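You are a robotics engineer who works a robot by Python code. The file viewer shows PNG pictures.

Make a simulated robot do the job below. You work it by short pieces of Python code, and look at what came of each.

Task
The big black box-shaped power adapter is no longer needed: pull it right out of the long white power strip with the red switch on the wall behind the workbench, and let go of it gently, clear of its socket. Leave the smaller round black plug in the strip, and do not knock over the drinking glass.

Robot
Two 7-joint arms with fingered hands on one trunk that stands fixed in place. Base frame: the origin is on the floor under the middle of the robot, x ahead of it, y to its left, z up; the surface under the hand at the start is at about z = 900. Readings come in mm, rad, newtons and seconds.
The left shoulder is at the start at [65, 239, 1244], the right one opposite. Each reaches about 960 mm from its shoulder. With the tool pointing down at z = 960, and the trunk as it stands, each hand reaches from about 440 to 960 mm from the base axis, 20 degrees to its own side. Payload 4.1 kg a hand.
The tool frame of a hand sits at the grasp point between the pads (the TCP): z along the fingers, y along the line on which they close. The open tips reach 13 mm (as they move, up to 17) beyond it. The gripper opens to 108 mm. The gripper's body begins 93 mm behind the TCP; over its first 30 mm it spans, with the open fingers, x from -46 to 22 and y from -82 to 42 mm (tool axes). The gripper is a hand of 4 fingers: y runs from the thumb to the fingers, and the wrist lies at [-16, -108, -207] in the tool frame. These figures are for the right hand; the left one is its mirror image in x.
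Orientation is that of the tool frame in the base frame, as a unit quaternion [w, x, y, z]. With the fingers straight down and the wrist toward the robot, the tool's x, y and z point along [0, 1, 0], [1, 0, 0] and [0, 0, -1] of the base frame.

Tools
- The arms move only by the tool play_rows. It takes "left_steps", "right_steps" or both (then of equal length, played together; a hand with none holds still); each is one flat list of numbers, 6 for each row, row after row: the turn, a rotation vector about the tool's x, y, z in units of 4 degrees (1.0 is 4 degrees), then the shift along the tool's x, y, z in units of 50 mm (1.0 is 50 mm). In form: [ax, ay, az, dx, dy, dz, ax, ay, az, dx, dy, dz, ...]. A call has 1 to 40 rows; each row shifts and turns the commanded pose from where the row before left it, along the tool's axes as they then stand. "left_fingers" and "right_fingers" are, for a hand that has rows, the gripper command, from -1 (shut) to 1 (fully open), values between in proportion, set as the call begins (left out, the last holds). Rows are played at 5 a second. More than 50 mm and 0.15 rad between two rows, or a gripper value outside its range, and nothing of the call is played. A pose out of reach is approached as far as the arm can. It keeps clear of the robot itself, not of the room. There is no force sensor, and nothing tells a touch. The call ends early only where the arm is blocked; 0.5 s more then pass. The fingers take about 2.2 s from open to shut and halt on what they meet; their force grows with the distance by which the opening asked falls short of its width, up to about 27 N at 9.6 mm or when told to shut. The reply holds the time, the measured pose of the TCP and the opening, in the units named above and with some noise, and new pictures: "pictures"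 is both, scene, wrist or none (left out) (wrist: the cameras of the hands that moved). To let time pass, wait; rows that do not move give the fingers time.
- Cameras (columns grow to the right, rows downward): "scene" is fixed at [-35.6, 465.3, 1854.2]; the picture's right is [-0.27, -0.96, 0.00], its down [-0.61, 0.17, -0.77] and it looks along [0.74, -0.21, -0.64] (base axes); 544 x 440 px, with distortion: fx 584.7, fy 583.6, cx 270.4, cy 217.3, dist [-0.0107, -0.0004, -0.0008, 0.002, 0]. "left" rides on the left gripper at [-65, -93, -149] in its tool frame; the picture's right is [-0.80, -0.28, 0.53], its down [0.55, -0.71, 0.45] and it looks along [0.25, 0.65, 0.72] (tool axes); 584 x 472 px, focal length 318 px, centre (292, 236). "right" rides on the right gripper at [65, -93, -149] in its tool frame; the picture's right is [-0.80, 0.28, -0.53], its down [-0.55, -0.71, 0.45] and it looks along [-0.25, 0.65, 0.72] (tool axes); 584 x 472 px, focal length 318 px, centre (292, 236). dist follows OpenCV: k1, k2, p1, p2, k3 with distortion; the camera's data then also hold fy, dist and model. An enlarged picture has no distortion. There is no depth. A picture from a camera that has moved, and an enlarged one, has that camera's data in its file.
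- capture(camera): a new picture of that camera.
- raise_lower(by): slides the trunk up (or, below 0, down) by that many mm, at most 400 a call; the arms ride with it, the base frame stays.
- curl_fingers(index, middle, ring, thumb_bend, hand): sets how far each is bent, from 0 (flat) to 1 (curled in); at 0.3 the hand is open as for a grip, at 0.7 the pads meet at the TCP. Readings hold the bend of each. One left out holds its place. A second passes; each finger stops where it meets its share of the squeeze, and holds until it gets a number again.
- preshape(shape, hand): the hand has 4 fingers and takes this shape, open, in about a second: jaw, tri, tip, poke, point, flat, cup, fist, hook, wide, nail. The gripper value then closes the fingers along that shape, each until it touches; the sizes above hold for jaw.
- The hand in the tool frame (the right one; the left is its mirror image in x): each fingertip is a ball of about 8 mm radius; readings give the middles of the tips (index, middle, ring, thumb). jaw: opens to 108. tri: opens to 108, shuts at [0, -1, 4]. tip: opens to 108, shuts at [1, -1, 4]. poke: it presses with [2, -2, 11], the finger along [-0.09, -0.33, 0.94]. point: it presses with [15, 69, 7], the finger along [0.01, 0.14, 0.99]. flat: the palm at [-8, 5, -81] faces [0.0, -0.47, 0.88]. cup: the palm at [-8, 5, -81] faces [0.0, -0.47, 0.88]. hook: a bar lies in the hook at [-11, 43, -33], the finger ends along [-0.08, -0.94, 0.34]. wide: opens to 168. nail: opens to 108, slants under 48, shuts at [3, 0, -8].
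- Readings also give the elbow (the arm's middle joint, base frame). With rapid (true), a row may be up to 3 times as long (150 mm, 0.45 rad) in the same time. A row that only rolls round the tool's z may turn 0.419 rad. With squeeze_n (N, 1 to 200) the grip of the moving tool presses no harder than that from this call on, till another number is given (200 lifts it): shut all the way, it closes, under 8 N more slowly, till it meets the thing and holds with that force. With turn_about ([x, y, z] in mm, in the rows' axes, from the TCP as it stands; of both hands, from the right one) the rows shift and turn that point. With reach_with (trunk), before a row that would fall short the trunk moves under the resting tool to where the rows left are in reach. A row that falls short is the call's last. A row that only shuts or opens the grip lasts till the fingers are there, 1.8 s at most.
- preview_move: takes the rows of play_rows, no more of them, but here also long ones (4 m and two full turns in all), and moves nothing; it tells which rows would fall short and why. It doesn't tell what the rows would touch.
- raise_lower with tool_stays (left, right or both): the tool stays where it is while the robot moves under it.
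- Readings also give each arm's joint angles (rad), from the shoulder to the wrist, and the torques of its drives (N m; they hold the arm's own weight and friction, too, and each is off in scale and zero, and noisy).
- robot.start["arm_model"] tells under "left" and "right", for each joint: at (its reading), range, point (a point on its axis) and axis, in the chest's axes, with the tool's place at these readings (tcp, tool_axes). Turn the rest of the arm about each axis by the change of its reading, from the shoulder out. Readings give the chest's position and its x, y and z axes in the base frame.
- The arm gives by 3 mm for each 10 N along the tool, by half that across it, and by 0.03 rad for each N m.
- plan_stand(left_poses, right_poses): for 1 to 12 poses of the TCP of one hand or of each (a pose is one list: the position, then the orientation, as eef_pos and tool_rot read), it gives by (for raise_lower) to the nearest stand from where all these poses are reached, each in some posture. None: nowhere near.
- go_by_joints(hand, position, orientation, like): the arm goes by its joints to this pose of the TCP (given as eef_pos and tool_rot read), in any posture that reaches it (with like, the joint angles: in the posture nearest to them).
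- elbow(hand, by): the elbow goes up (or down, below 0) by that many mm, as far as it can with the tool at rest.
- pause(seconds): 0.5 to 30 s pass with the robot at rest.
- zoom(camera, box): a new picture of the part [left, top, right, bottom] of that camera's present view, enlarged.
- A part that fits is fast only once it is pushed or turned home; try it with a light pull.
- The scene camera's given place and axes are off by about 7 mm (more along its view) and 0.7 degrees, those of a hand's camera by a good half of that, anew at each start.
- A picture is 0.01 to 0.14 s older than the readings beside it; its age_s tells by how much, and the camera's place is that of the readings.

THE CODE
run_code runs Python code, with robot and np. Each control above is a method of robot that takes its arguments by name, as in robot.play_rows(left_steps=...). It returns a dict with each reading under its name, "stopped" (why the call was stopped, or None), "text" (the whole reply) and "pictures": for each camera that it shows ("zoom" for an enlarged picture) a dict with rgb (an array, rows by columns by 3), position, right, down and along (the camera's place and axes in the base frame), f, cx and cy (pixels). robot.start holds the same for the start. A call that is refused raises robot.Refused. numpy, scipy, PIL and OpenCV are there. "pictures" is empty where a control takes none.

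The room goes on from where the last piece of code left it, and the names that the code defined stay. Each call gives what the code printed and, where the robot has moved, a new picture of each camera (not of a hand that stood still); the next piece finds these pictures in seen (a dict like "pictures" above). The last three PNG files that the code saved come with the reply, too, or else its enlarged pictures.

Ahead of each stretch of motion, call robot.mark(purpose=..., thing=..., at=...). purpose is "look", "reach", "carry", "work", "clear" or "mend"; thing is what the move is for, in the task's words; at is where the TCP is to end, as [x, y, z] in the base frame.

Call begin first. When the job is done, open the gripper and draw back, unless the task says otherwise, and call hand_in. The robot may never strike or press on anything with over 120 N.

Request:
begin()

```text
The code runs in /workdir/runs/start0.
time_s: 0.0
left_eef_pos: [371.4, 573.5, 1324.3]
left_tool_rot: [0.0, 0.707, 0.707, -0.001]
left_gripper_width: 107.5
left_shape: jaw
left_bend: [0.3, 0.3, 0.3, 0.3]
left_fingertips: [[-8.7, 61.4, 3.8], [9.9, 62.1, 4.4], [28.4, 61.8, -0.1], [7.8, -61.2, 1.7]]
left_joint angles: [-0.253, 1.538, 1.199, 2.025, 1.738, -1.836, 0.4]
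left_joint torques: [4.9, 18.54, 7.72, -0.32, -1.05, 1.08, 0.02]
left_elbow: [49.8, 625.7, 1262.2]
right_eef_pos: [486.0, 45.2, 1344.8]
right_tool_rot: [0.0, 0.707, 0.707, -0.001]
right_gripper_width: 107.9
right_shape: jaw
right_bend: [0.3, 0.3, 0.3, 0.3]
right_fingertips: [[8.7, 61.3, 3.6], [-9.5, 61.7, 4.3], [-28.2, 62.0, 0.4], [-7.0, -60.6, 2.0]]
right_joint angles: [2.114, 0.737, -1.15, 1.681, -1.566, 1.723, -1.728]
right_joint torques: [25.35, 7.8, 10.71, -4.47, 0.03, -0.25, 0.03]
right_elbow: [387.3, -300.3, 1501.3]
trunk travel left (down, up): [-750.0, 190.0]
chest position: [3.4, 2.0, 1242.9]
chest axes: [[1.0, 0.0, -0.0027], [0.0, 1.0, -0.0022], [0.0027, 0.0022, 1.0]]
at 0 s; pictures: scene, right, left
```

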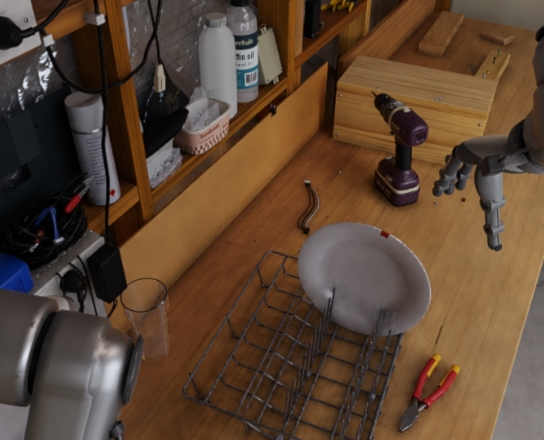

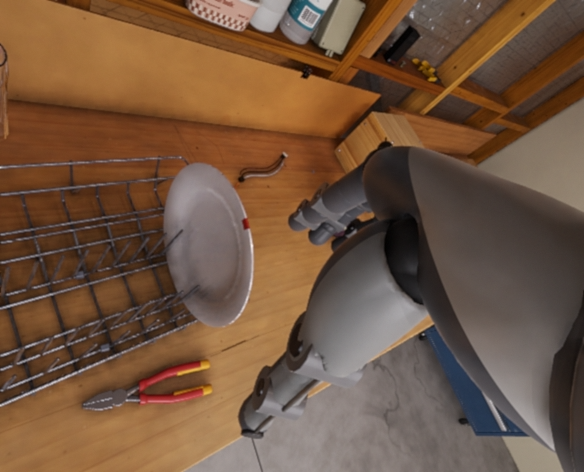

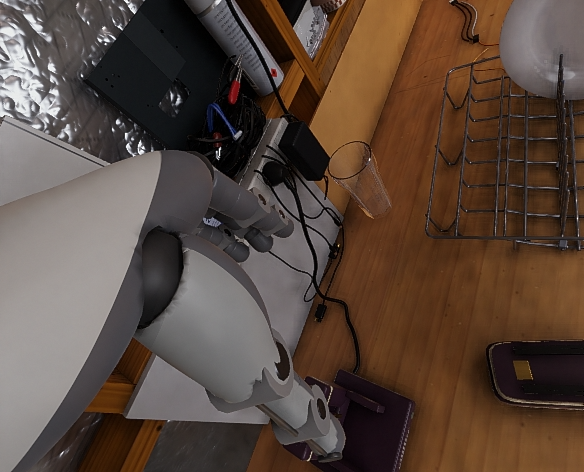

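```python
import numpy as np, json
from PIL import Image
s=robot.start
print(s.keys())
for k,v in s['pictures'].items():
    print(k,{a:(b if a!='rgb' else b.shape) for a,b in v.items()})
print(json.dumps(s['arm_model'],default=lambda x: np.array(x).tolist()))
z1=robot.zoom(camera='scene',box=[0,200,200,380])
z2=robot.zoom(camera='left',box=[220,80,420,260])
print({a:(b if a!='rgb' else b.shape) for a,b in z1['pictures']['zoom'].items()})
print({a:(b if a!='rgb' else b.shape) for a,b in z2['pictures']['zoom'].items()})
```

```text
dict_keys(['stopped', 'text', 'time_s', 'left_eef_pos', 'left_tool_rot', 'left_gripper_width', 'left_shape', 'left_bend', 'left_fingertips', 'left_joint angles', 'left_joint torques', 'left_elbow', 'right_eef_pos', 'right_tool_rot', 'right_gripper_width', 'right_shape', 'right_bend', 'right_fingertips', 'right_joint angles', 'right_joint torques', 'right_elbow', 'trunk travel left (down, up)', 'chest position', 'chest axes', 'pictures', 'arm_model'])
scene {'position': array([ -35.6,  465.3, 1854.2]), 'right': array([-0.2694, -0.963 ,  0.    ]), 'down': array([-0.6144,  0.1719, -0.7701]), 'along': array([ 0.7416, -0.2075, -0.638 ]), 'f': 584.7, 'cx': 270.4, 'cy': 217.3, 'fy': 583.6, 'dist': array([-0.0107, -0.0004, -0.0008,  0.002 ,  0.    ]), 'model': 'radial', 'age_s': 0.089, 'rgb': (440, 544, 3)}
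right {'position': array([ 392.7,  110.4, 1495.7]), 'right': array([ 0.2847, -0.7982,  0.5307]), 'down': array([-0.7064, -0.549 , -0.4466]), 'along': array([ 0.6479, -0.2478, -0.7203]), 'f': 318.1, 'cx': 292.0, 'cy': 236.0, 'age_s': 0.045, 'rgb': (472, 584, 3)}
left {'position': array([ 278. ,  507.9, 1472.3]), 'right': array([-0.2839, -0.7985, -0.5308]), 'down': array([-0.706 ,  0.5487, -0.4477]), 'along': array([ 0.6488,  0.2477, -0.7196]), 'f': 318.1, 'cx': 292.0, 'cy': 236.0, 'age_s': 0.046, 'rgb': (472, 584, 3)}
{"left": {"at": [-0.25377, 1.53729, 1.19852, 2.02493, 1.73852, -1.83556, 0.40038], "range": [[-1.15192, 2.96706], [-0.40143, 2.56563], [-2.56563, 2.56563], [0.03491, 2.51327], [-2.86234, 2.86234], [-2.00713, 2.00713], [-3.00197, 3.00197]], "point": [[66.7, 162.9, 0.8], [61.2, 236.3, 1.7], [51.8, 350.8, -0.8], [47.8, 619.8, 19.2], [111.3, 608.9, 108.7], [254.8, 583.9, 291.5], [288.1, 584.0, 247.7]], "axis": [[0.0008, -0.9547, -0.2976], [0.9686, 0.0747, -0.2371], [0.0821, -0.9964, 0.0215], [0.8169, 0.055, -0.5741], [-0.549, 0.3789, -0.745], [-0.3105, -0.92, -0.2392], [-0.6052, -0.0027, 0.7961]], "slides": [false, false, false, false, false, false, false], "tcp": [363.9, 568.4, 84.9], "tool_axes": [[0.0003, 1.0, 0.0036], [1.0, -0.0003, 0.0043], [0.0043, 0.0036, -1.0]]}, "right": {"at": [2.11429, 0.73601, -1.1493, 1.68093, -1.56486, 1.72316, -1.7284], "range": [[-1.15192, 2.96706], [-0.40143, 2.56563], [-2.56563, 2.56563], [0.03491, 2.51327], [-2.86234, 2.86234], [-2.00713, 2.00713], [-3.00197, 3.00197]], "point": [[66.7, -168.4, 0.1], [85.2, -232.3, 31.5], [174.1, -262.9, 97.5], [385.4, -304.2, 260.3], [413.4, -206.2, 302.3], [369.3, 23.1, 312.3], [402.6, 23.3, 268.5]], "axis": [[-0.0008, -0.956, 0.2934], [0.5193, -0.2511, -0.8168], [0.7743, -0.2662, 0.5741], [-0.6218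, -0.1516, 0.7684], [0.0317, 0.9754, 0.2181], [-0.7861, 0.1591, -0.5972], [0.6053, 0.0027, -0.796]], "slides": [false, false, false, false, false, false, false], "tcp": [478.4, 40.0, 105.9], "tool_axes": [[0.0001, 1.0, 0.0034], [1.0, -0.0001, 0.0043], [0.0043, 0.0034, -1.0]]}}
{'position': array([ -35.6,  465.3, 1854.2]), 'right': array([-0.2694, -0.963 ,  0.    ]), 'down': array([-0.6144,  0.1719, -0.7701]), 'along': array([ 0.7416, -0.2075, -0.638 ]), 'f': 1423.7, 'cx': 676.5, 'cy': 42.1, 'age_s': 0.089, 'rgb': (442, 544, 3)}
{'position': array([ 278. ,  507.9, 1472.3]), 'right': array([-0.2839, -0.7985, -0.5308]), 'down': array([-0.706 ,  0.5487, -0.4477]), 'along': array([ 0.6488,  0.2477, -0.7196]), 'f': 834.1, 'cx': 218.6, 'cy': 409.1, 'age_s': 0.046, 'rgb': (472, 584, 3)}
at 0 s; pictures: 002_zoom.png, 003_zoom.png
```

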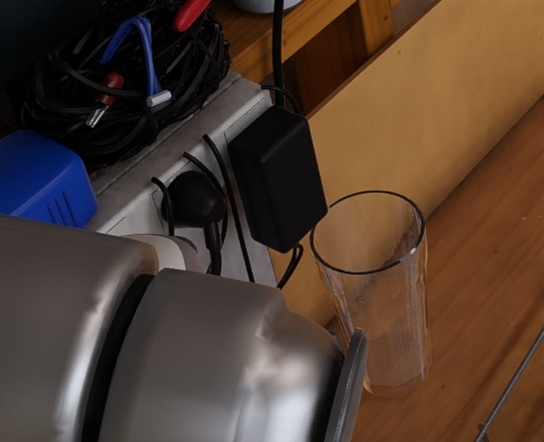

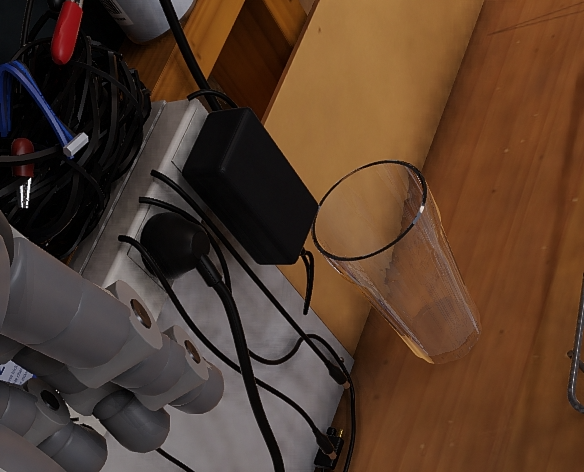

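```python
A=robot.zoom(camera='scene',box=[60,215,160,315])['pictures']['zoom']
B=robot.zoom(camera='left',box=[250,100,350,200])['pictures']['zoom']
C=robot.zoom(camera='right',box=[0,0,140,160])['pictures']['zoom']
for p in (A,B,C): print({a:(b if a!='rgb' else b.shape) for a,b in p.items()})
def enh(p,name,g=0.5,sc=2):
    im=(255*(p['rgb']/255.)**g).astype(np.uint8)
    Image.fromarray(im).resize((im.shape[1]*sc,im.shape[0]*sc),Image.BICUBIC).save(name)
enh(A,'a.png');enh(B,'b.png');enh(C,'c.png',0.7,1)
```

```text
{'position': array([ -35.6,  465.3, 1854.2]), 'right': array([-0.2694, -0.963 ,  0.    ]), 'down': array([-0.6144,  0.1719, -0.7701]), 'along': array([ 0.7416, -0.2075, -0.638 ]), 'f': 2566.3, 'cx': 978.2, 'cy': 10.0, 'age_s': 0.089, 'rgb': (442, 544, 3)}
{'position': array([ 278. ,  507.9, 1472.3]), 'right': array([-0.2839, -0.7985, -0.5308]), 'down': array([-0.706 ,  0.5487, -0.4477]), 'along': array([ 0.6488,  0.2477, -0.7196]), 'f': 1501.4, 'cx': 254.2, 'cy': 641.9, 'age_s': 0.046, 'rgb': (472, 584, 3)}
{'position': array([ 392.7,  110.4, 1495.7]), 'right': array([ 0.2847, -0.7982,  0.5307]), 'down': array([-0.7064, -0.549 , -0.4466]), 'along': array([ 0.6479, -0.2478, -0.7203]), 'f': 938.4, 'cx': 861.4, 'cy': 696.2, 'age_s': 0.045, 'rgb': (472, 584, 3)}
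at 0 s; pictures: a.png, b.png, c.png
```

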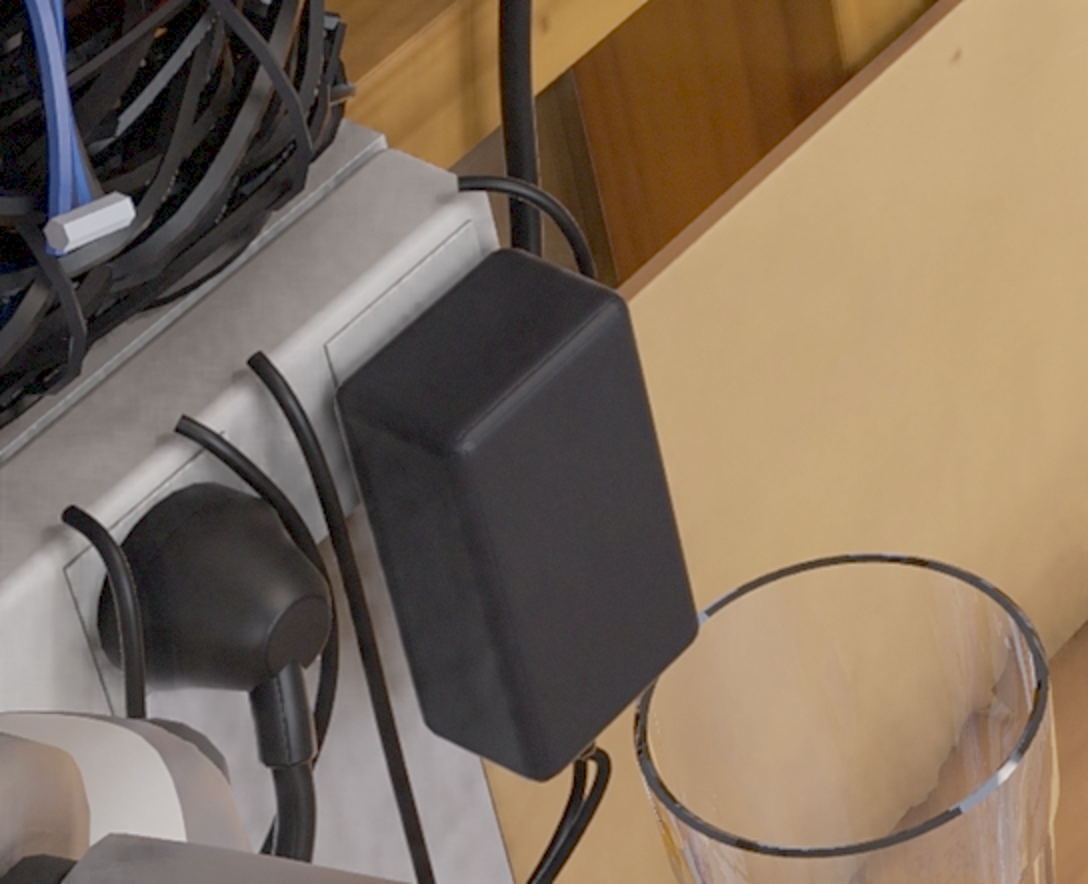

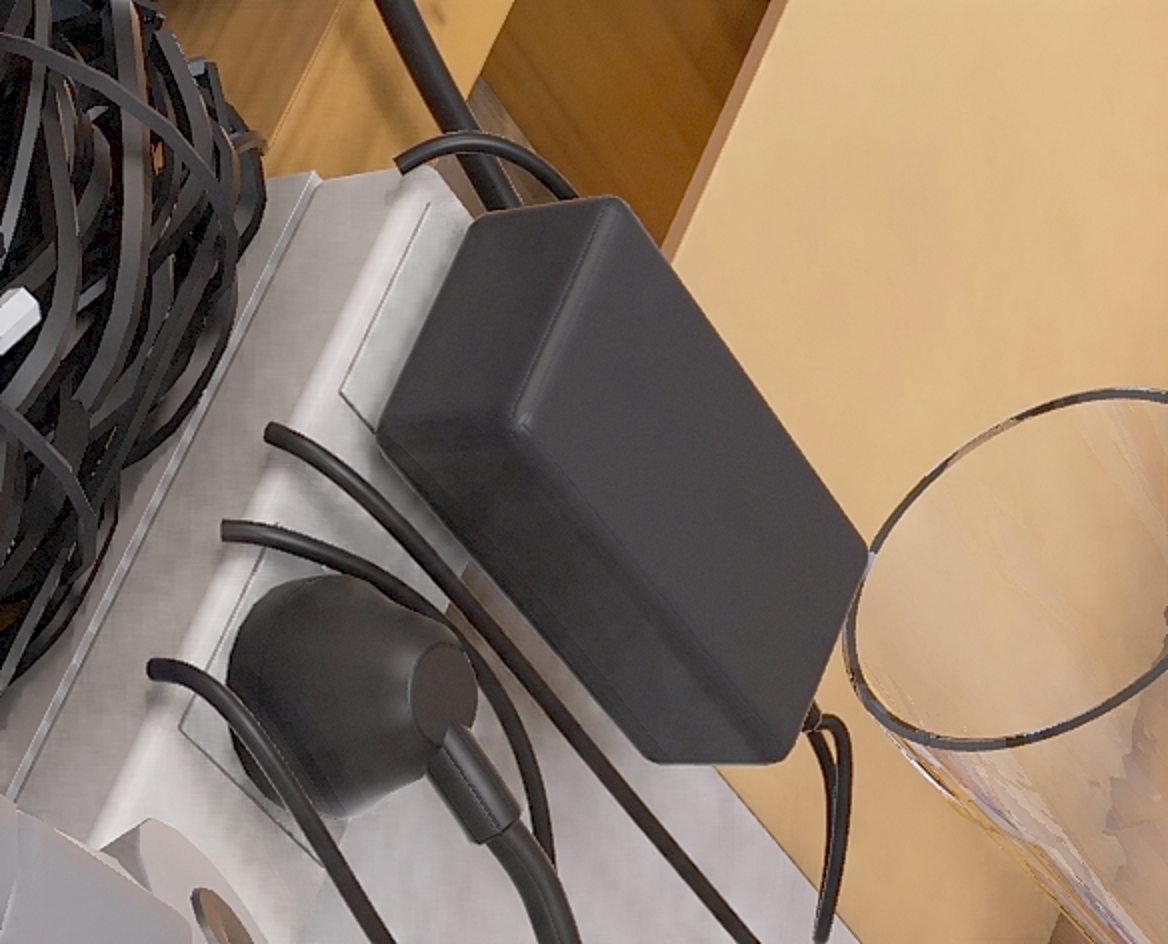

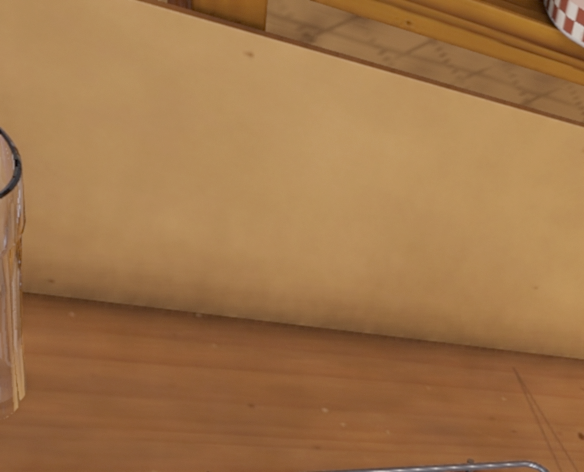

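```python
from scipy.spatial.transform import Rotation as Rot
np.set_printoptions(precision=1,suppress=True)
def ray(p,u,v,sc=1):
    u=(u+0.5)/sc-0.5; v=(v+0.5)/sc-0.5
    d=p['along']+p['right']*(u-p['cx'])/p['f']+p['down']*(v-p['cy'])/p.get('fy',p['f'])
    return np.array(p['position']),d/np.linalg.norm(d)
def tri(*rs):
    M=np.zeros((3,3));b=np.zeros(3)
    for o,d in rs:
        P=np.eye(3)-np.outer(d,d);M+=P;b+=P@o
    x=np.linalg.solve(M,b)
    return x,np.array([np.linalg.norm(np.cross(x-o,d)) for o,d in rs])
def onz(r,z):
    o,d=r;return o+d*(z-o[2])/d[2]
def proj(p,X,sc=1):
    d=np.array(X)-p['position'];z=d@p['along']
    return np.array([(p['cx']+p['f']*(d@p['right'])/z+.5)*sc-.5,(p['cy']+p.get('fy',p['f'])*(d@p['down'])/z+.5)*sc-.5])
pairs={'front top left':((462,445),(520,422)),'front top right':((622,295),(615,200)),'front bot right':((697,632),(868,552)),
'front bot left':((542,780),(782,762)),'back top left':((336,392),(377,435)),'back top right':((505,248),(478,215)),'back bot left':((427,726),(650,760)),
'cable1':((256,357),(270,432)),'cable2':((183,424),(226,530)),'cable3':((68,516),(152,670)),'plate corner':((326,345),(342,393)),'plate corner2':((472,220),(430,203)),'plate3':((66,568),(180,729)),
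'plug face':((299,634),(443,693)),'stripcorner':((385,135),(316,171))}
P={}
for k,(a,b) in pairs.items():
    r1,r2=ray(A,*a,2),ray(B,*b,2)
    x,e=tri(r1,r2);P[k]=x;print(k,x,e,np.degrees(np.arccos(r1[1]@r2[1])).round(1))
S0=s['pictures']['scene'];R0=s['pictures']['right'];L0=s['pictures']['left']
for n,p in (('s',S0),('r',R0),('l',L0)):
    enh(p,n+'.png',0.7,2)
```

```text
front top left [ 723.9  552.5 1161.4] [1.1 1.1] 7.5
front top right [ 757.1  518.9 1163. ] [0.5 0.5] 8.4
front bot right [ 787.3  520.2 1036.4] [0.4 0.4] 4.6
front bot left [ 784.1  560.8 1004. ] [1.2 1.2] 3.3
back top left [ 736.5  574.4 1169.1] [1.4 1.4] 8.1
back top right [ 767.3  539.8 1171.7] [0.9 0.9] 8.8
back bot left [ 771.9  580.3 1039. ] [2. 2.] 4.0
cable1 [ 727.5  586.  1189. ] [2.1 2.1] 8.9
cable2 [ 709.6  599.2 1191.2] [2.4 2.4] 8.8
cable3 [ 684.4  618.5 1196.2] [2.7 2.7] 8.9
plate corner [ 741.2  574.7 1177.3] [1.6 1.6] 8.6
plate corner2 [ 769.8  545.2 1178.1] [1.1 1.1] 9.1
plate3 [ 681.2  621.2 1186.3] [3. 3.] 8.4
plug face [ 689.1  586.8 1152.4] [2.5 2.5] 6.4
stripcorner [ 793.1  559.8 1184.2] [1.1 1.1] 9.7
at 0 s; pictures: s.png, r.png, l.png
```

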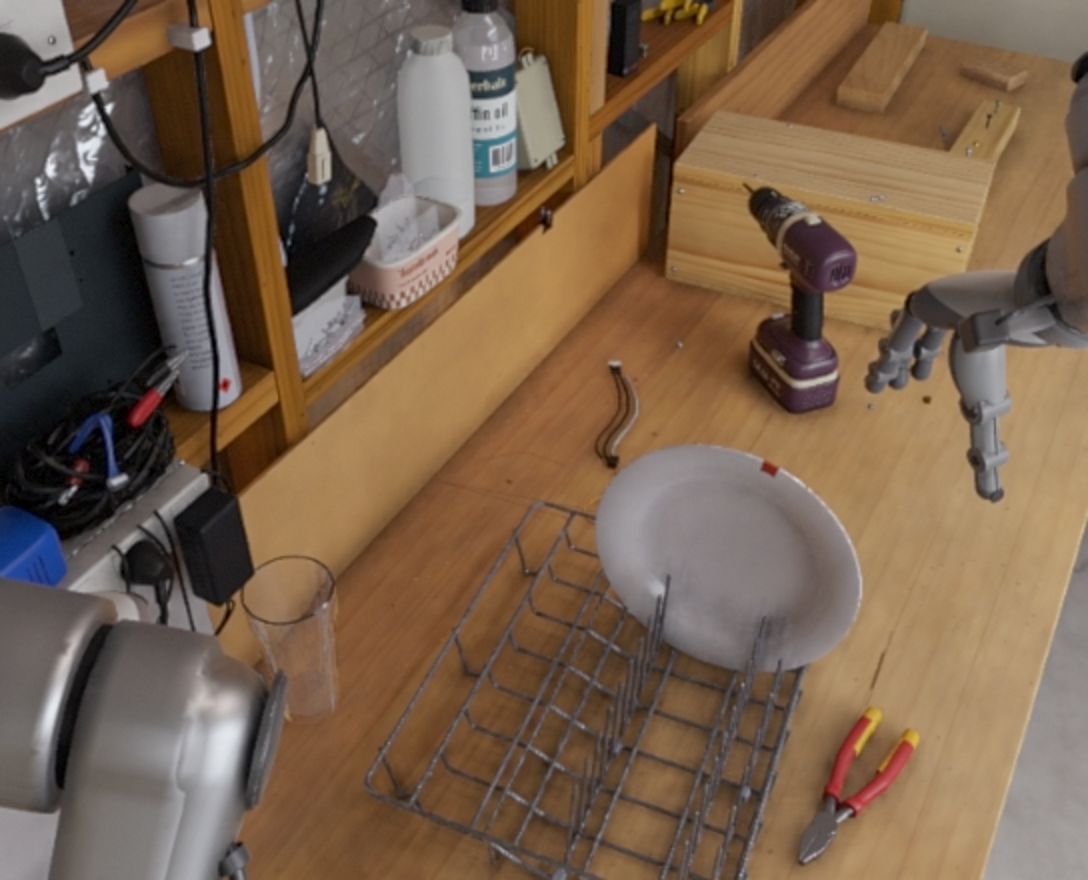

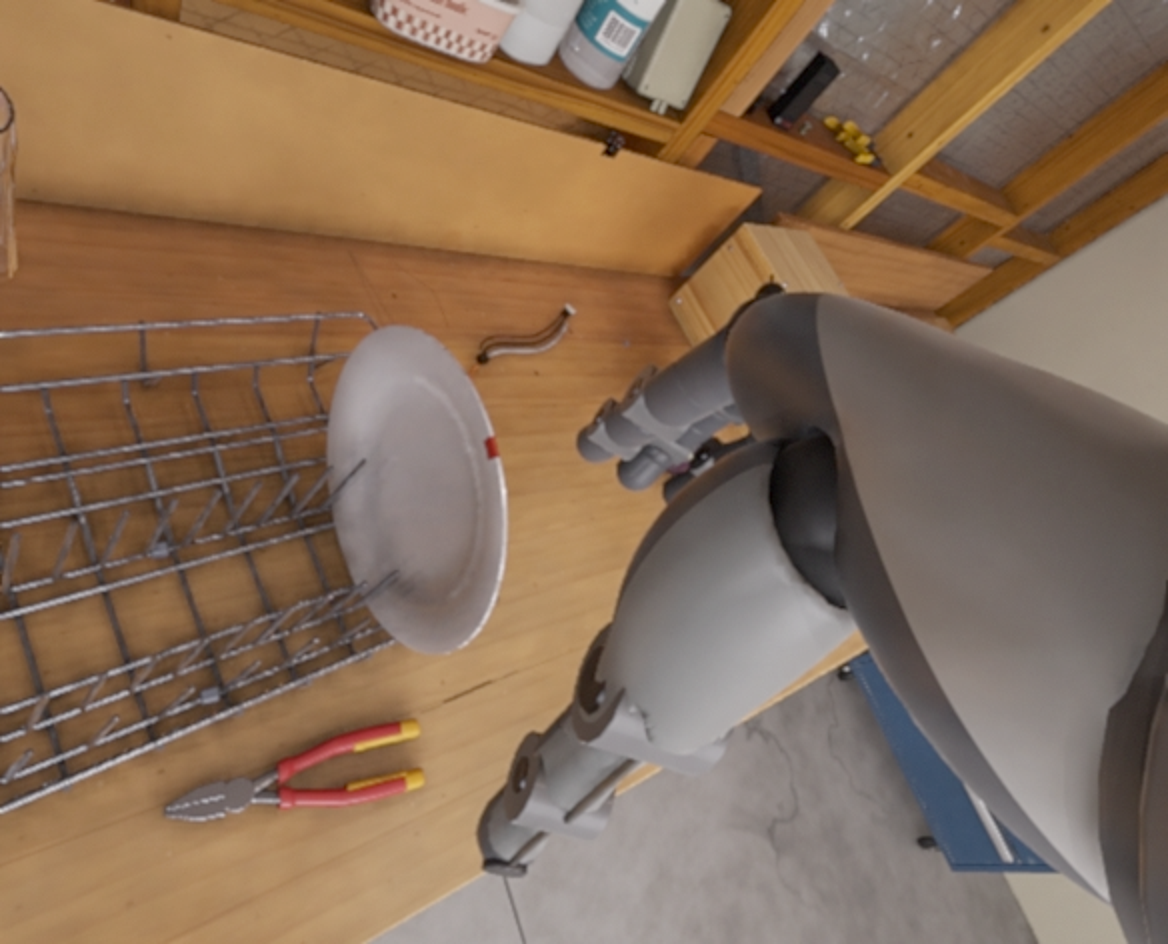

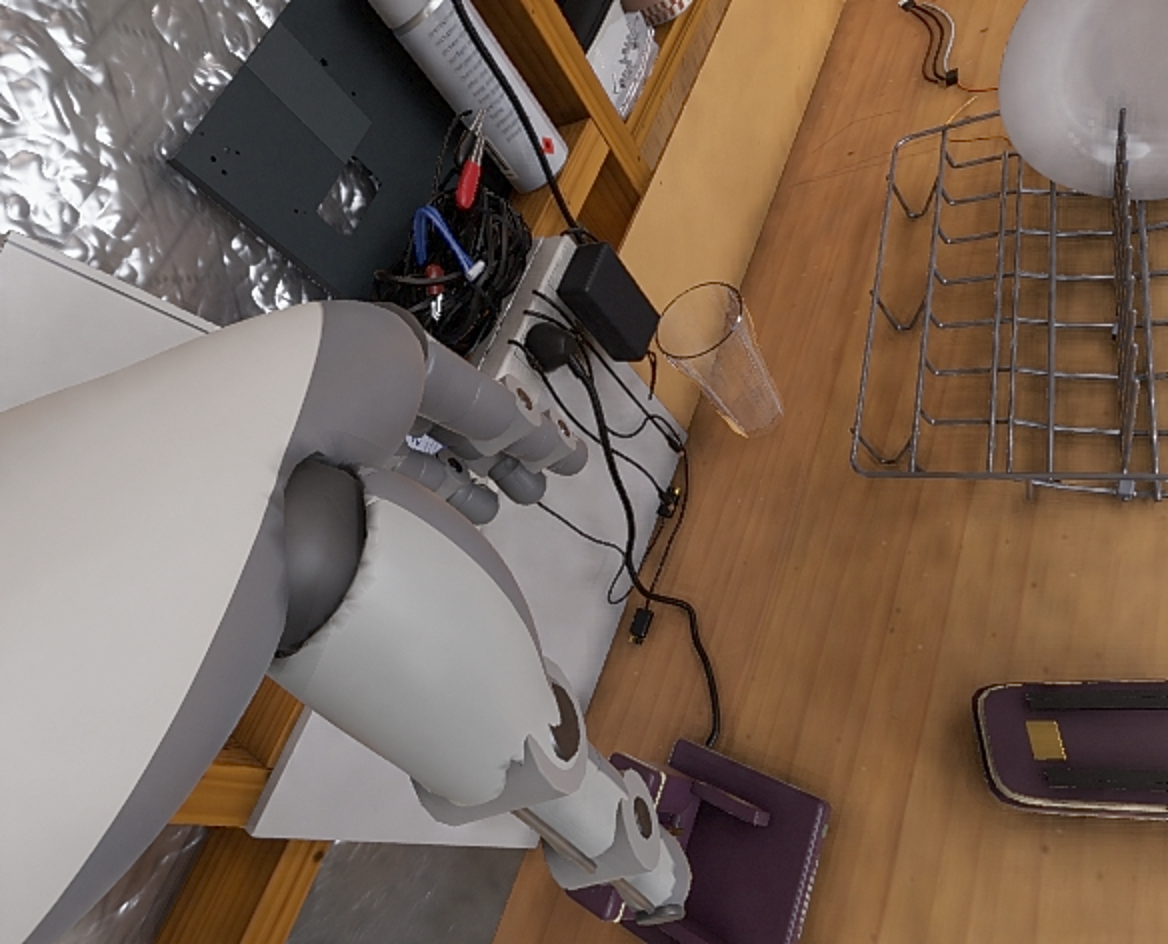

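```python
D=robot.zoom(camera='scene',box=[180,160,400,340])['pictures']['zoom']
E=robot.zoom(camera='right',box=[100,110,320,290])['pictures']['zoom']
F=robot.zoom(camera='left',box=[400,0,584,150])['pictures']['zoom']
enh(D,'a.png',0.8);enh(E,'b.png',0.8);enh(F,'c.png',0.8)
for n,p,pts in (('s',S0,[(335,580),(640,262)]),('r',R0,[(22,202),(670,278)]),('l',L0,[(742,282),(842,2)]),('l2',L0,[(685,450),(540,845)]),('sedge',S0,[(1086,520),(980,878)]),('redge',R0,[(370,942),(862,650)])):
    a,b=[onz(ray(p,*q,2),900) for q in pts];d=b-a;print(n,a,b,np.degrees(np.arctan2(d[1],d[0])))
```

```text
s [891.6 444.1 900. ] [1440.  -107.2  900. ] -45.15667822245409
r [807.8 522.4 900. ] [1441.4 -107.2  900. ] -44.81963707885965
l [908.5 416.7 900. ] [1279.7   51.4  900. ] -44.54583186272372
l2 [735.  582.1 900. ] [432.7 886.5 900. ] 134.81034651744665
sedge [ 750.  -419.5  900. ] [382.3 -51.2 900. ] 134.95705510440217
redge [407.5 -75.7 900. ] [ 951.1 -617.1  900. ] -44.887629275163
at 0 s; pictures: a.png, b.png, c.png
```

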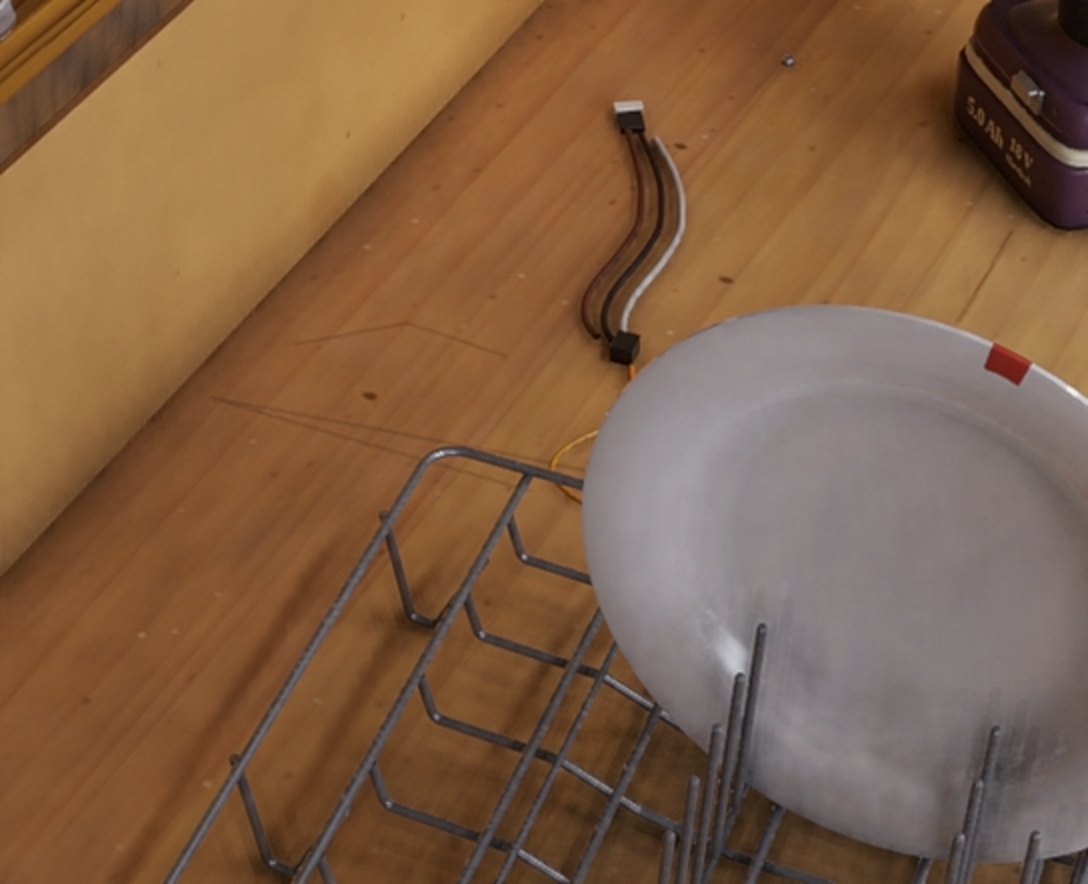

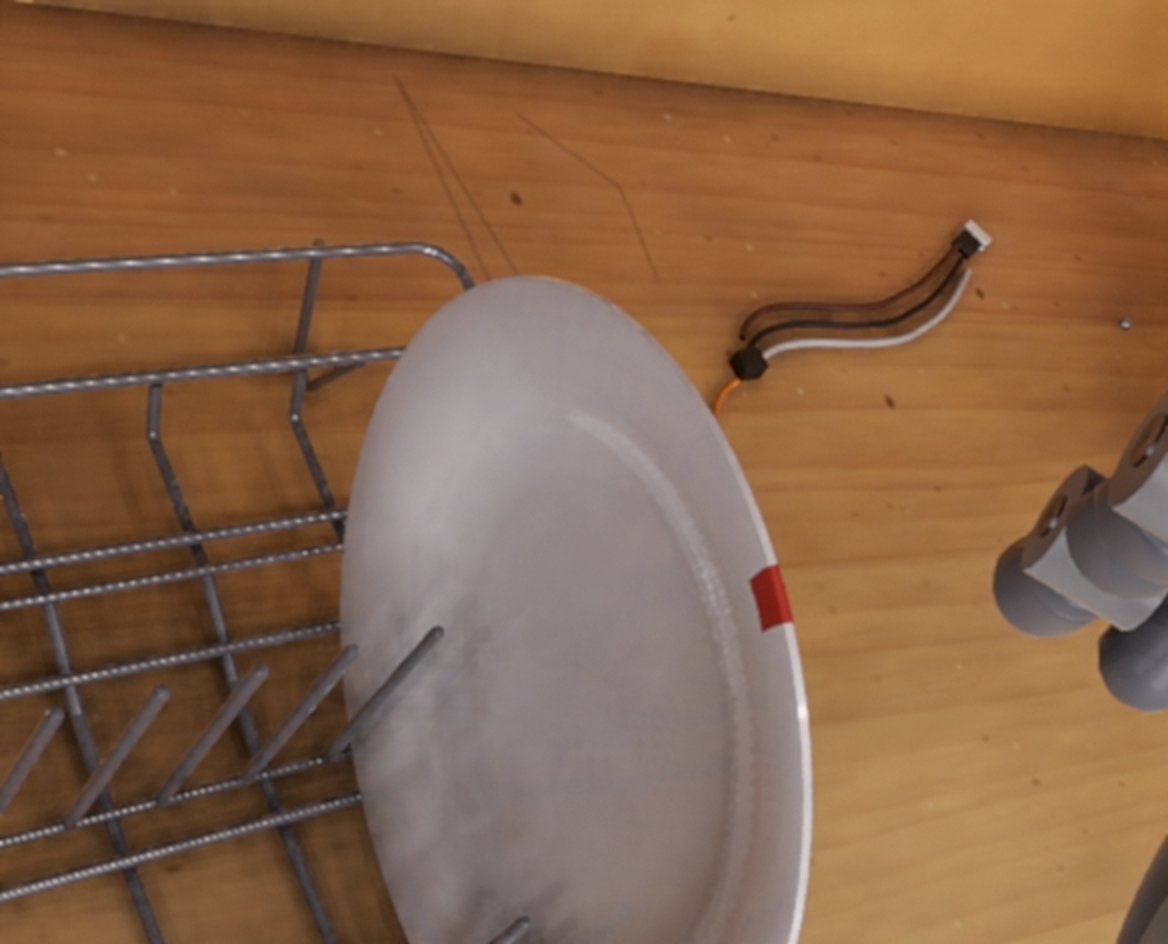

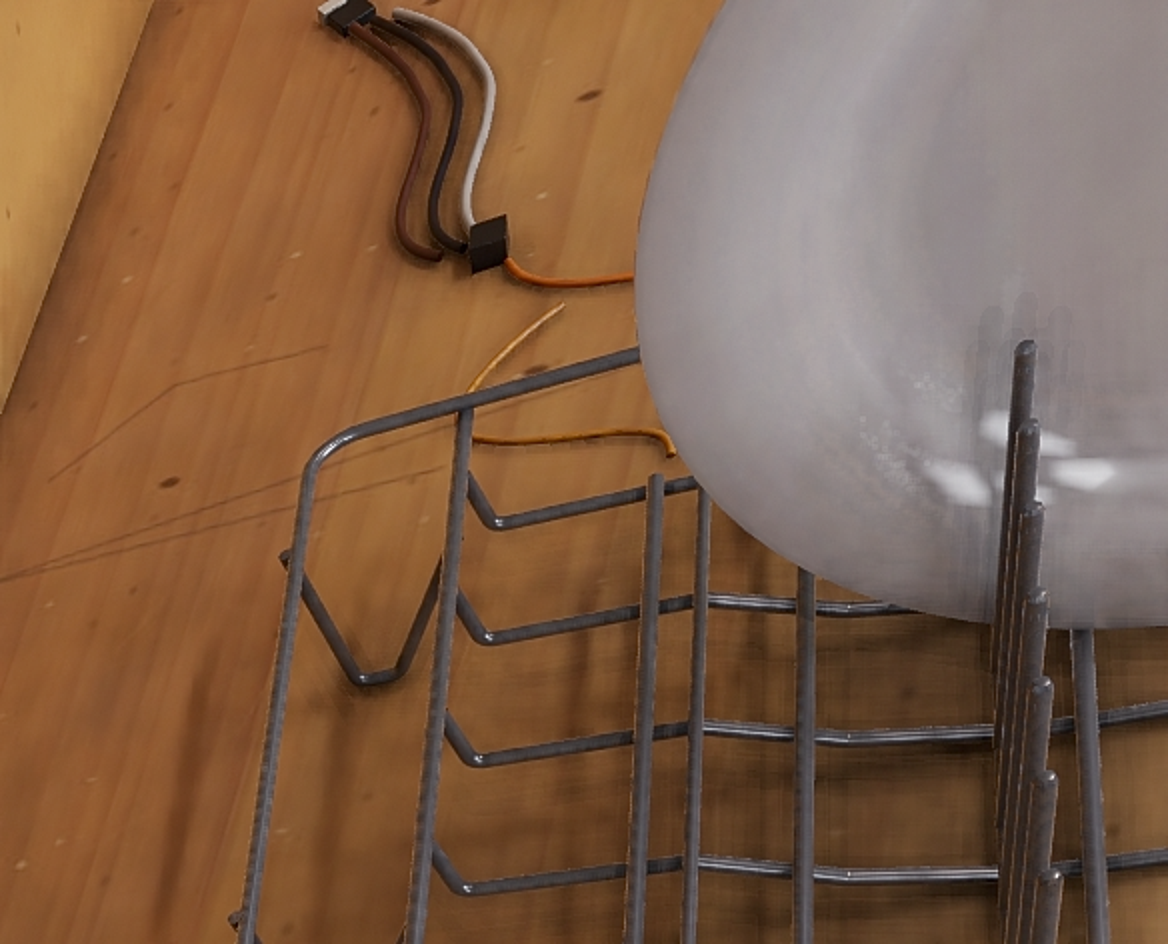

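```python
from scipy.optimize import least_squares
U=np.array([1,-1,0])/2**.5; W=np.array([1,1,0])/2**.5; Z=np.array([0,0,1.])
M=np.array([U,W,Z])  # base -> wall (u right, w into wall, z)
def tw(x): return M@np.array(x)
def fw(x): return M.T@np.array(x)
obs=[] # (cam, pic, name, uv, scale, sigma)
def add(name,**kw):
    for k,uv in kw.items():
        pic=globals()[k]; cam={'A':'s','D':'s','S0':'s','B':'l','F':'l','L0':'l','E':'r','C':'r','R0':'r'}[k]
        obs.append((cam,pic,name,np.array(uv,float),1 if k=='C' else 2,1.5))
add('t_spot',D=(370,396),E=(516,199),F=(169,483))
add('t_kink',D=(406,323),E=(621,187),F=(174,386))
add('t_spot2',D=(725,280),E=(889,401),F=(589,95))
add('t_ball',D=(788,61),E=(1125,324))
add('t_spot3',D=(680,146),E=(980,294))
add('whiteend',D=(655,139),E=(968,271),F=(396,15))
add('redend',D=(597,336),E=(743,337),F=(440,257))
add('tine',D=(762,627),E=(439,632),F=(1026,345))
add('tine2',D=(740,677),E=(352,650),F=(1029,424))
add('nub',D=(383,514),E=(319,243),F=(284,556))
add('red',D=(1008,364),E=(771,598))
add('bspot',A=(955,55),C=(249,54),L0=(661,183))
add('bspot2',D=(348,135),E=(731,17),F=(8,213))
for k in ['cable1','cable2','cable3','plate corner','plate corner2','plate3','plug face','stripcorner']:
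    add(k,A=pairs[k][0],B=pairs[k][1])
def adj(p,c):
    R=Rot.from_rotvec(c[3:]).as_matrix()
    q=dict(p);q['position']=p['position']+c[:3]
    for k in('right','down','along'):q[k]=R@p[k]
    return q
def solve(obs,cams,sig,extra=None,x_extra=[]):
    names=sorted({o[2] for o in obs})
    X0=np.array([tri(*[ray(o[1],*o[3],o[4]) for o in obs if o[2]==n])[0] for n in names])
    nc=len(cams)
    def unpack(x):
        cs={c:x[6*i:6*i+6]*np.array([1,1,1,.001,.001,.001]) for i,c in enumerate(cams)}
        X=dict(zip(names,x[6*nc:6*nc+3*len(names)].reshape(-1,3)))
        return cs,X,x[6*nc+3*len(names):]
    def f(x):
        cs,X,xe=unpack(x);r=[]
        for cam,pic,n,uv,sc,sg in obs:
            r+=list((proj(adj(pic,cs[cam]),X[n],sc)-uv)/sg)
        for c in cams: r+=list(cs[c]/sig[c])
        t=[X[n][2] for n in names if n.startswith('t_') and n!='t_ball']
        r+=list((np.array(t)-np.mean(t))/0.5); r.append((np.mean(t)-900)/5)
        if extra: r+=list(extra(cs,X,xe))
        return np.array(r)
    res=least_squares(f,np.r_[np.zeros(6*nc),X0.ravel(),x_extra],loss='soft_l1')
    return unpack(res.x),res
sig={'s':np.array([5,5,5,.008,.008,.008]),'l':np.array([2.5,2.5,2.5,.005,.005,.005]),'r':np.array([2.5,2.5,2.5,.005,.005,.005])}
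(cs,X,_),res=solve(obs,['s','l','r'],sig)
print(res.cost)
for c in cs: print(c,cs[c][:3],np.degrees(cs[c][3:]).round(2).tolist())
for n in X: print(n,X[n],tw(X[n]))
for k,(a,b) in pairs.items():
    x,e=tri(ray(adj(A,cs['s']),*a,2),ray(adj(B,cs['l']),*b,2));print(k,tw(x),e)
```

```text
5.171739316370019
s [-0.9  2.6  1.7] [0.1, 0.27, 0.03]
l [ 2.9 -0.5 -1. ] [0.09, -0.15, 0.29]
r [-2.3 -0.1  0.4] [0.07, 0.03, -0.02]
bspot [ 882.5  448.3 1100.4] [ 307.   941.1 1100.4]
bspot2 [1136.5  196.3  949.9] [664.9 942.4 949.9]
cable1 [ 700.8  584.7 1207.8] [  82.1  909.  1207.8]
cable2 [ 685.9  597.6 1208.2] [  62.4  907.6 1208.2]
cable3 [ 666.3  617.1 1209.4] [  34.8  907.5 1209.4]
nub [842.8 253.5 964.5] [416.7 775.2 964.5]
plate corner [ 710.9  573.5 1198.8] [  97.2  908.3 1198.8]
plate corner2 [ 737.6  545.6 1199.9] [ 135.8  907.4 1199.9]
plate3 [ 663.4  619.8 1199.7] [  30.8  907.4 1199.7]
plug face [ 656.9  584.  1179.4] [  51.5  877.4 1179.4]
red [ 657.    64.1 1166.9] [ 419.2  509.9 1166.9]
redend [998.7 101.5 902.4] [634.4 778.  902.4]
stripcorner [ 763.   559.8 1203.3] [ 143.7  935.4 1203.3]
t_ball [1202.2  -79.5  898.9] [906.3 793.9 898.9]
t_kink [1037.6  191.4  900.2] [598.4 869.  900.2]
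t_spot [988.5 223.4 900.4] [541.  856.9 900.4]
t_spot2 [1025.3   22.5  900.5] [709.1 740.9 900.5]
t_spot3 [1140.6    7.2  900.3] [801.5 811.6 900.3]
tine [ 698.5  131.3 1004.7] [ 401.1  586.8 1004.7]
tine2 [ 675.5  149.4 1005.2] [ 372.   583.3 1005.2]
whiteend [1149.7   19.   900.6] [799.5 826.4 900.6]
front top left [  95.7  875.8 1189.8] [0.2 0.2]
front top right [ 141.8  877.8 1189. ] [0.1 0.1]
front bot right [ 139.7  875.7 1099.1] [0.1 0.1]
front bot left [  98.7  882.3 1091.4] [0. 0.]
back top left [  93.1  903.4 1192.5] [0.3 0.3]
back top right [ 136.6  900.8 1194.9] [0. 0.]
back bot left [  93.6  905.4 1099.5] [0. 0.]
cable1 [  82.1  908.9 1207.8] [0.1 0.1]
cable2 [  62.4  907.4 1208.3] [0.1 0.1]
cable3 [  34.7  907.3 1209.5] [0.1 0.1]
plate corner [  97.1  908.2 1198.8] [0.1 0.1]
plate corner2 [ 135.8  907.3 1199.9] [0.1 0.1]
plate3 [  30.8  907.2 1199.8] [0.2 0.2]
plug face [  51.4  877.2 1179.5] [0. 0.]
stripcorner [ 143.7  935.4 1203.3] [0.1 0.1]
at 0 s; pictures: none, as the robot has not moved
```

```python
Aa,Ba,Ca=adj(A,cs['s']),adj(B,cs['l']),adj(C,cs['r'])
Z1=adj(z1['pictures']['zoom'],cs['s']);Z2=adj(z2['pictures']['zoom'],cs['l'])
rim=[(Aa,2,[(860,557),(1000,600),(1043,680),(990,790),(820,853),(690,820),(640,730),(720,600)]),
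     (Ba,2,[(1120,393),(1000,428),(900,512),(850,620),(880,712),(980,743),(1100,710)]),
     (Ca,1,[(2,130),(18,165),(5,192)])]
def fr(x):
    r=[]
    for p,sc,pts in rim:
        for q in pts:
            y=onz(ray(p,*q,sc),x[2]);r.append(np.linalg.norm(y[:2]-x[:2])-x[3])
    return r
rr=least_squares(fr,[750,480,1040,35]);print(rr.x,tw(rr.x[:3]),np.abs(rr.fun).max())
print('glass base',tw(onz(ray(Z2,447,335),900)),tw(onz(ray(Z1,393,372),900)))
G=robot.zoom(camera='left',box=[180,100,400,330])['pictures']['zoom'];enh(G,'a.png',0.6)
H=robot.zoom(camera='scene',box=[0,0,260,260])['pictures']['zoom'];enh(H,'b.png',0.6)
for k in ('left','right'):
    print(k,tw(s[k+'_eef_pos']),tw(s[k+'_elbow']))
print(tw([65,239,1244]),tw([65,-239,1244]))
```

```text
[ 722.6  495.6 1066.9   41.1] [ 160.5  861.4 1066.9] 1.0725895015236162
glass base [159.4 862.  900. ] [157.3 861.6 900. ]
left [-142.9  668.1 1324.3] [-407.2  477.7 1262.2]
right [ 311.7  375.6 1344.8] [ 486.2   61.5 1501.3]
[-123.  215. 1244.] [ 215. -123. 1244.]
at 0 s; pictures: a.png, b.png
```

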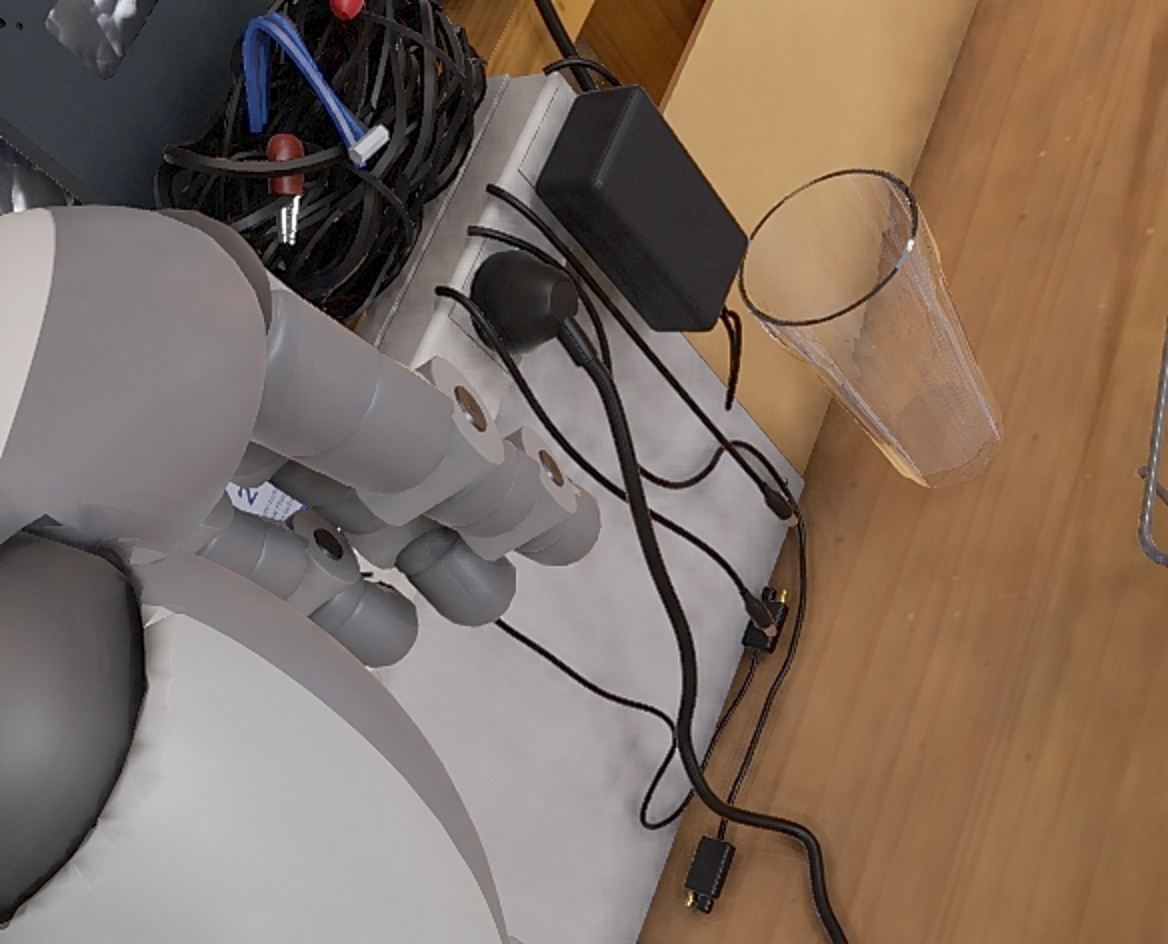

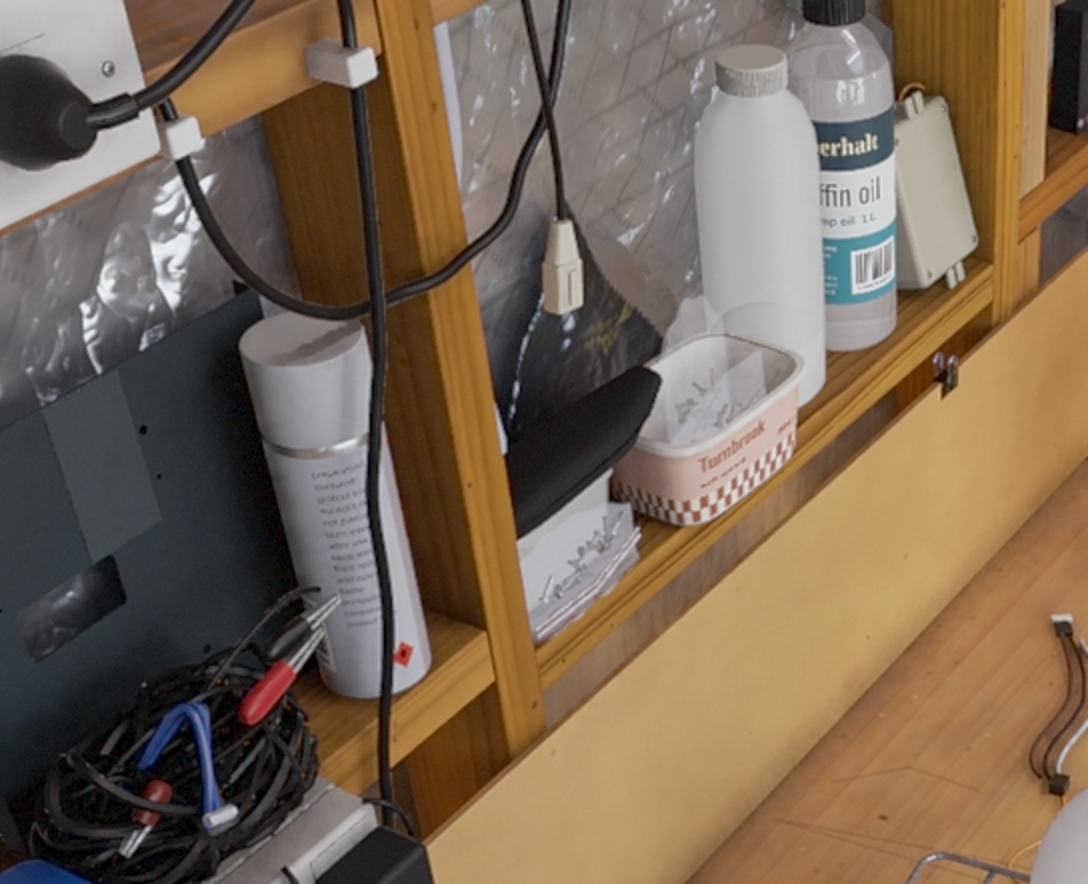

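```python
I1=robot.zoom(camera='left',box=[290,150,370,215])['pictures']['zoom'];enh(I1,'a.png',0.6)
I2=robot.zoom(camera='scene',box=[80,270,160,335])['pictures']['zoom'];enh(I2,'b.png',0.6)
x,e=tri(ray(Aa,588,752,2),ray(Ba,812,718,2));print('root',tw(x),e)
def onw(r,w):
    o,d=r;return o+d*(w-o@W)/(d@W)
for w in (880,890,900,910,920,930):
    y=onw(ray(Ba,822,938,2),w);print(w,tw(y),proj(adj(I2,cs['s']),y,2))
```

```text
root [ 109.3  880.3 1090.3] [0.2 0.2]
880 [  78.  880. 1064.] [348.2 709.8]
890 [  85.4  890.  1051.4] [345.7 705. ]
900 [  92.7  900.  1038.8] [343.2 700.4]
910 [ 100.1  910.  1026.1] [340.9 695.9]
920 [ 107.5  920.  1013.5] [338.6 691.6]
930 [ 114.9  930.  1000.9] [336.4 687.4]
at 0 s; pictures: a.png, b.png
```

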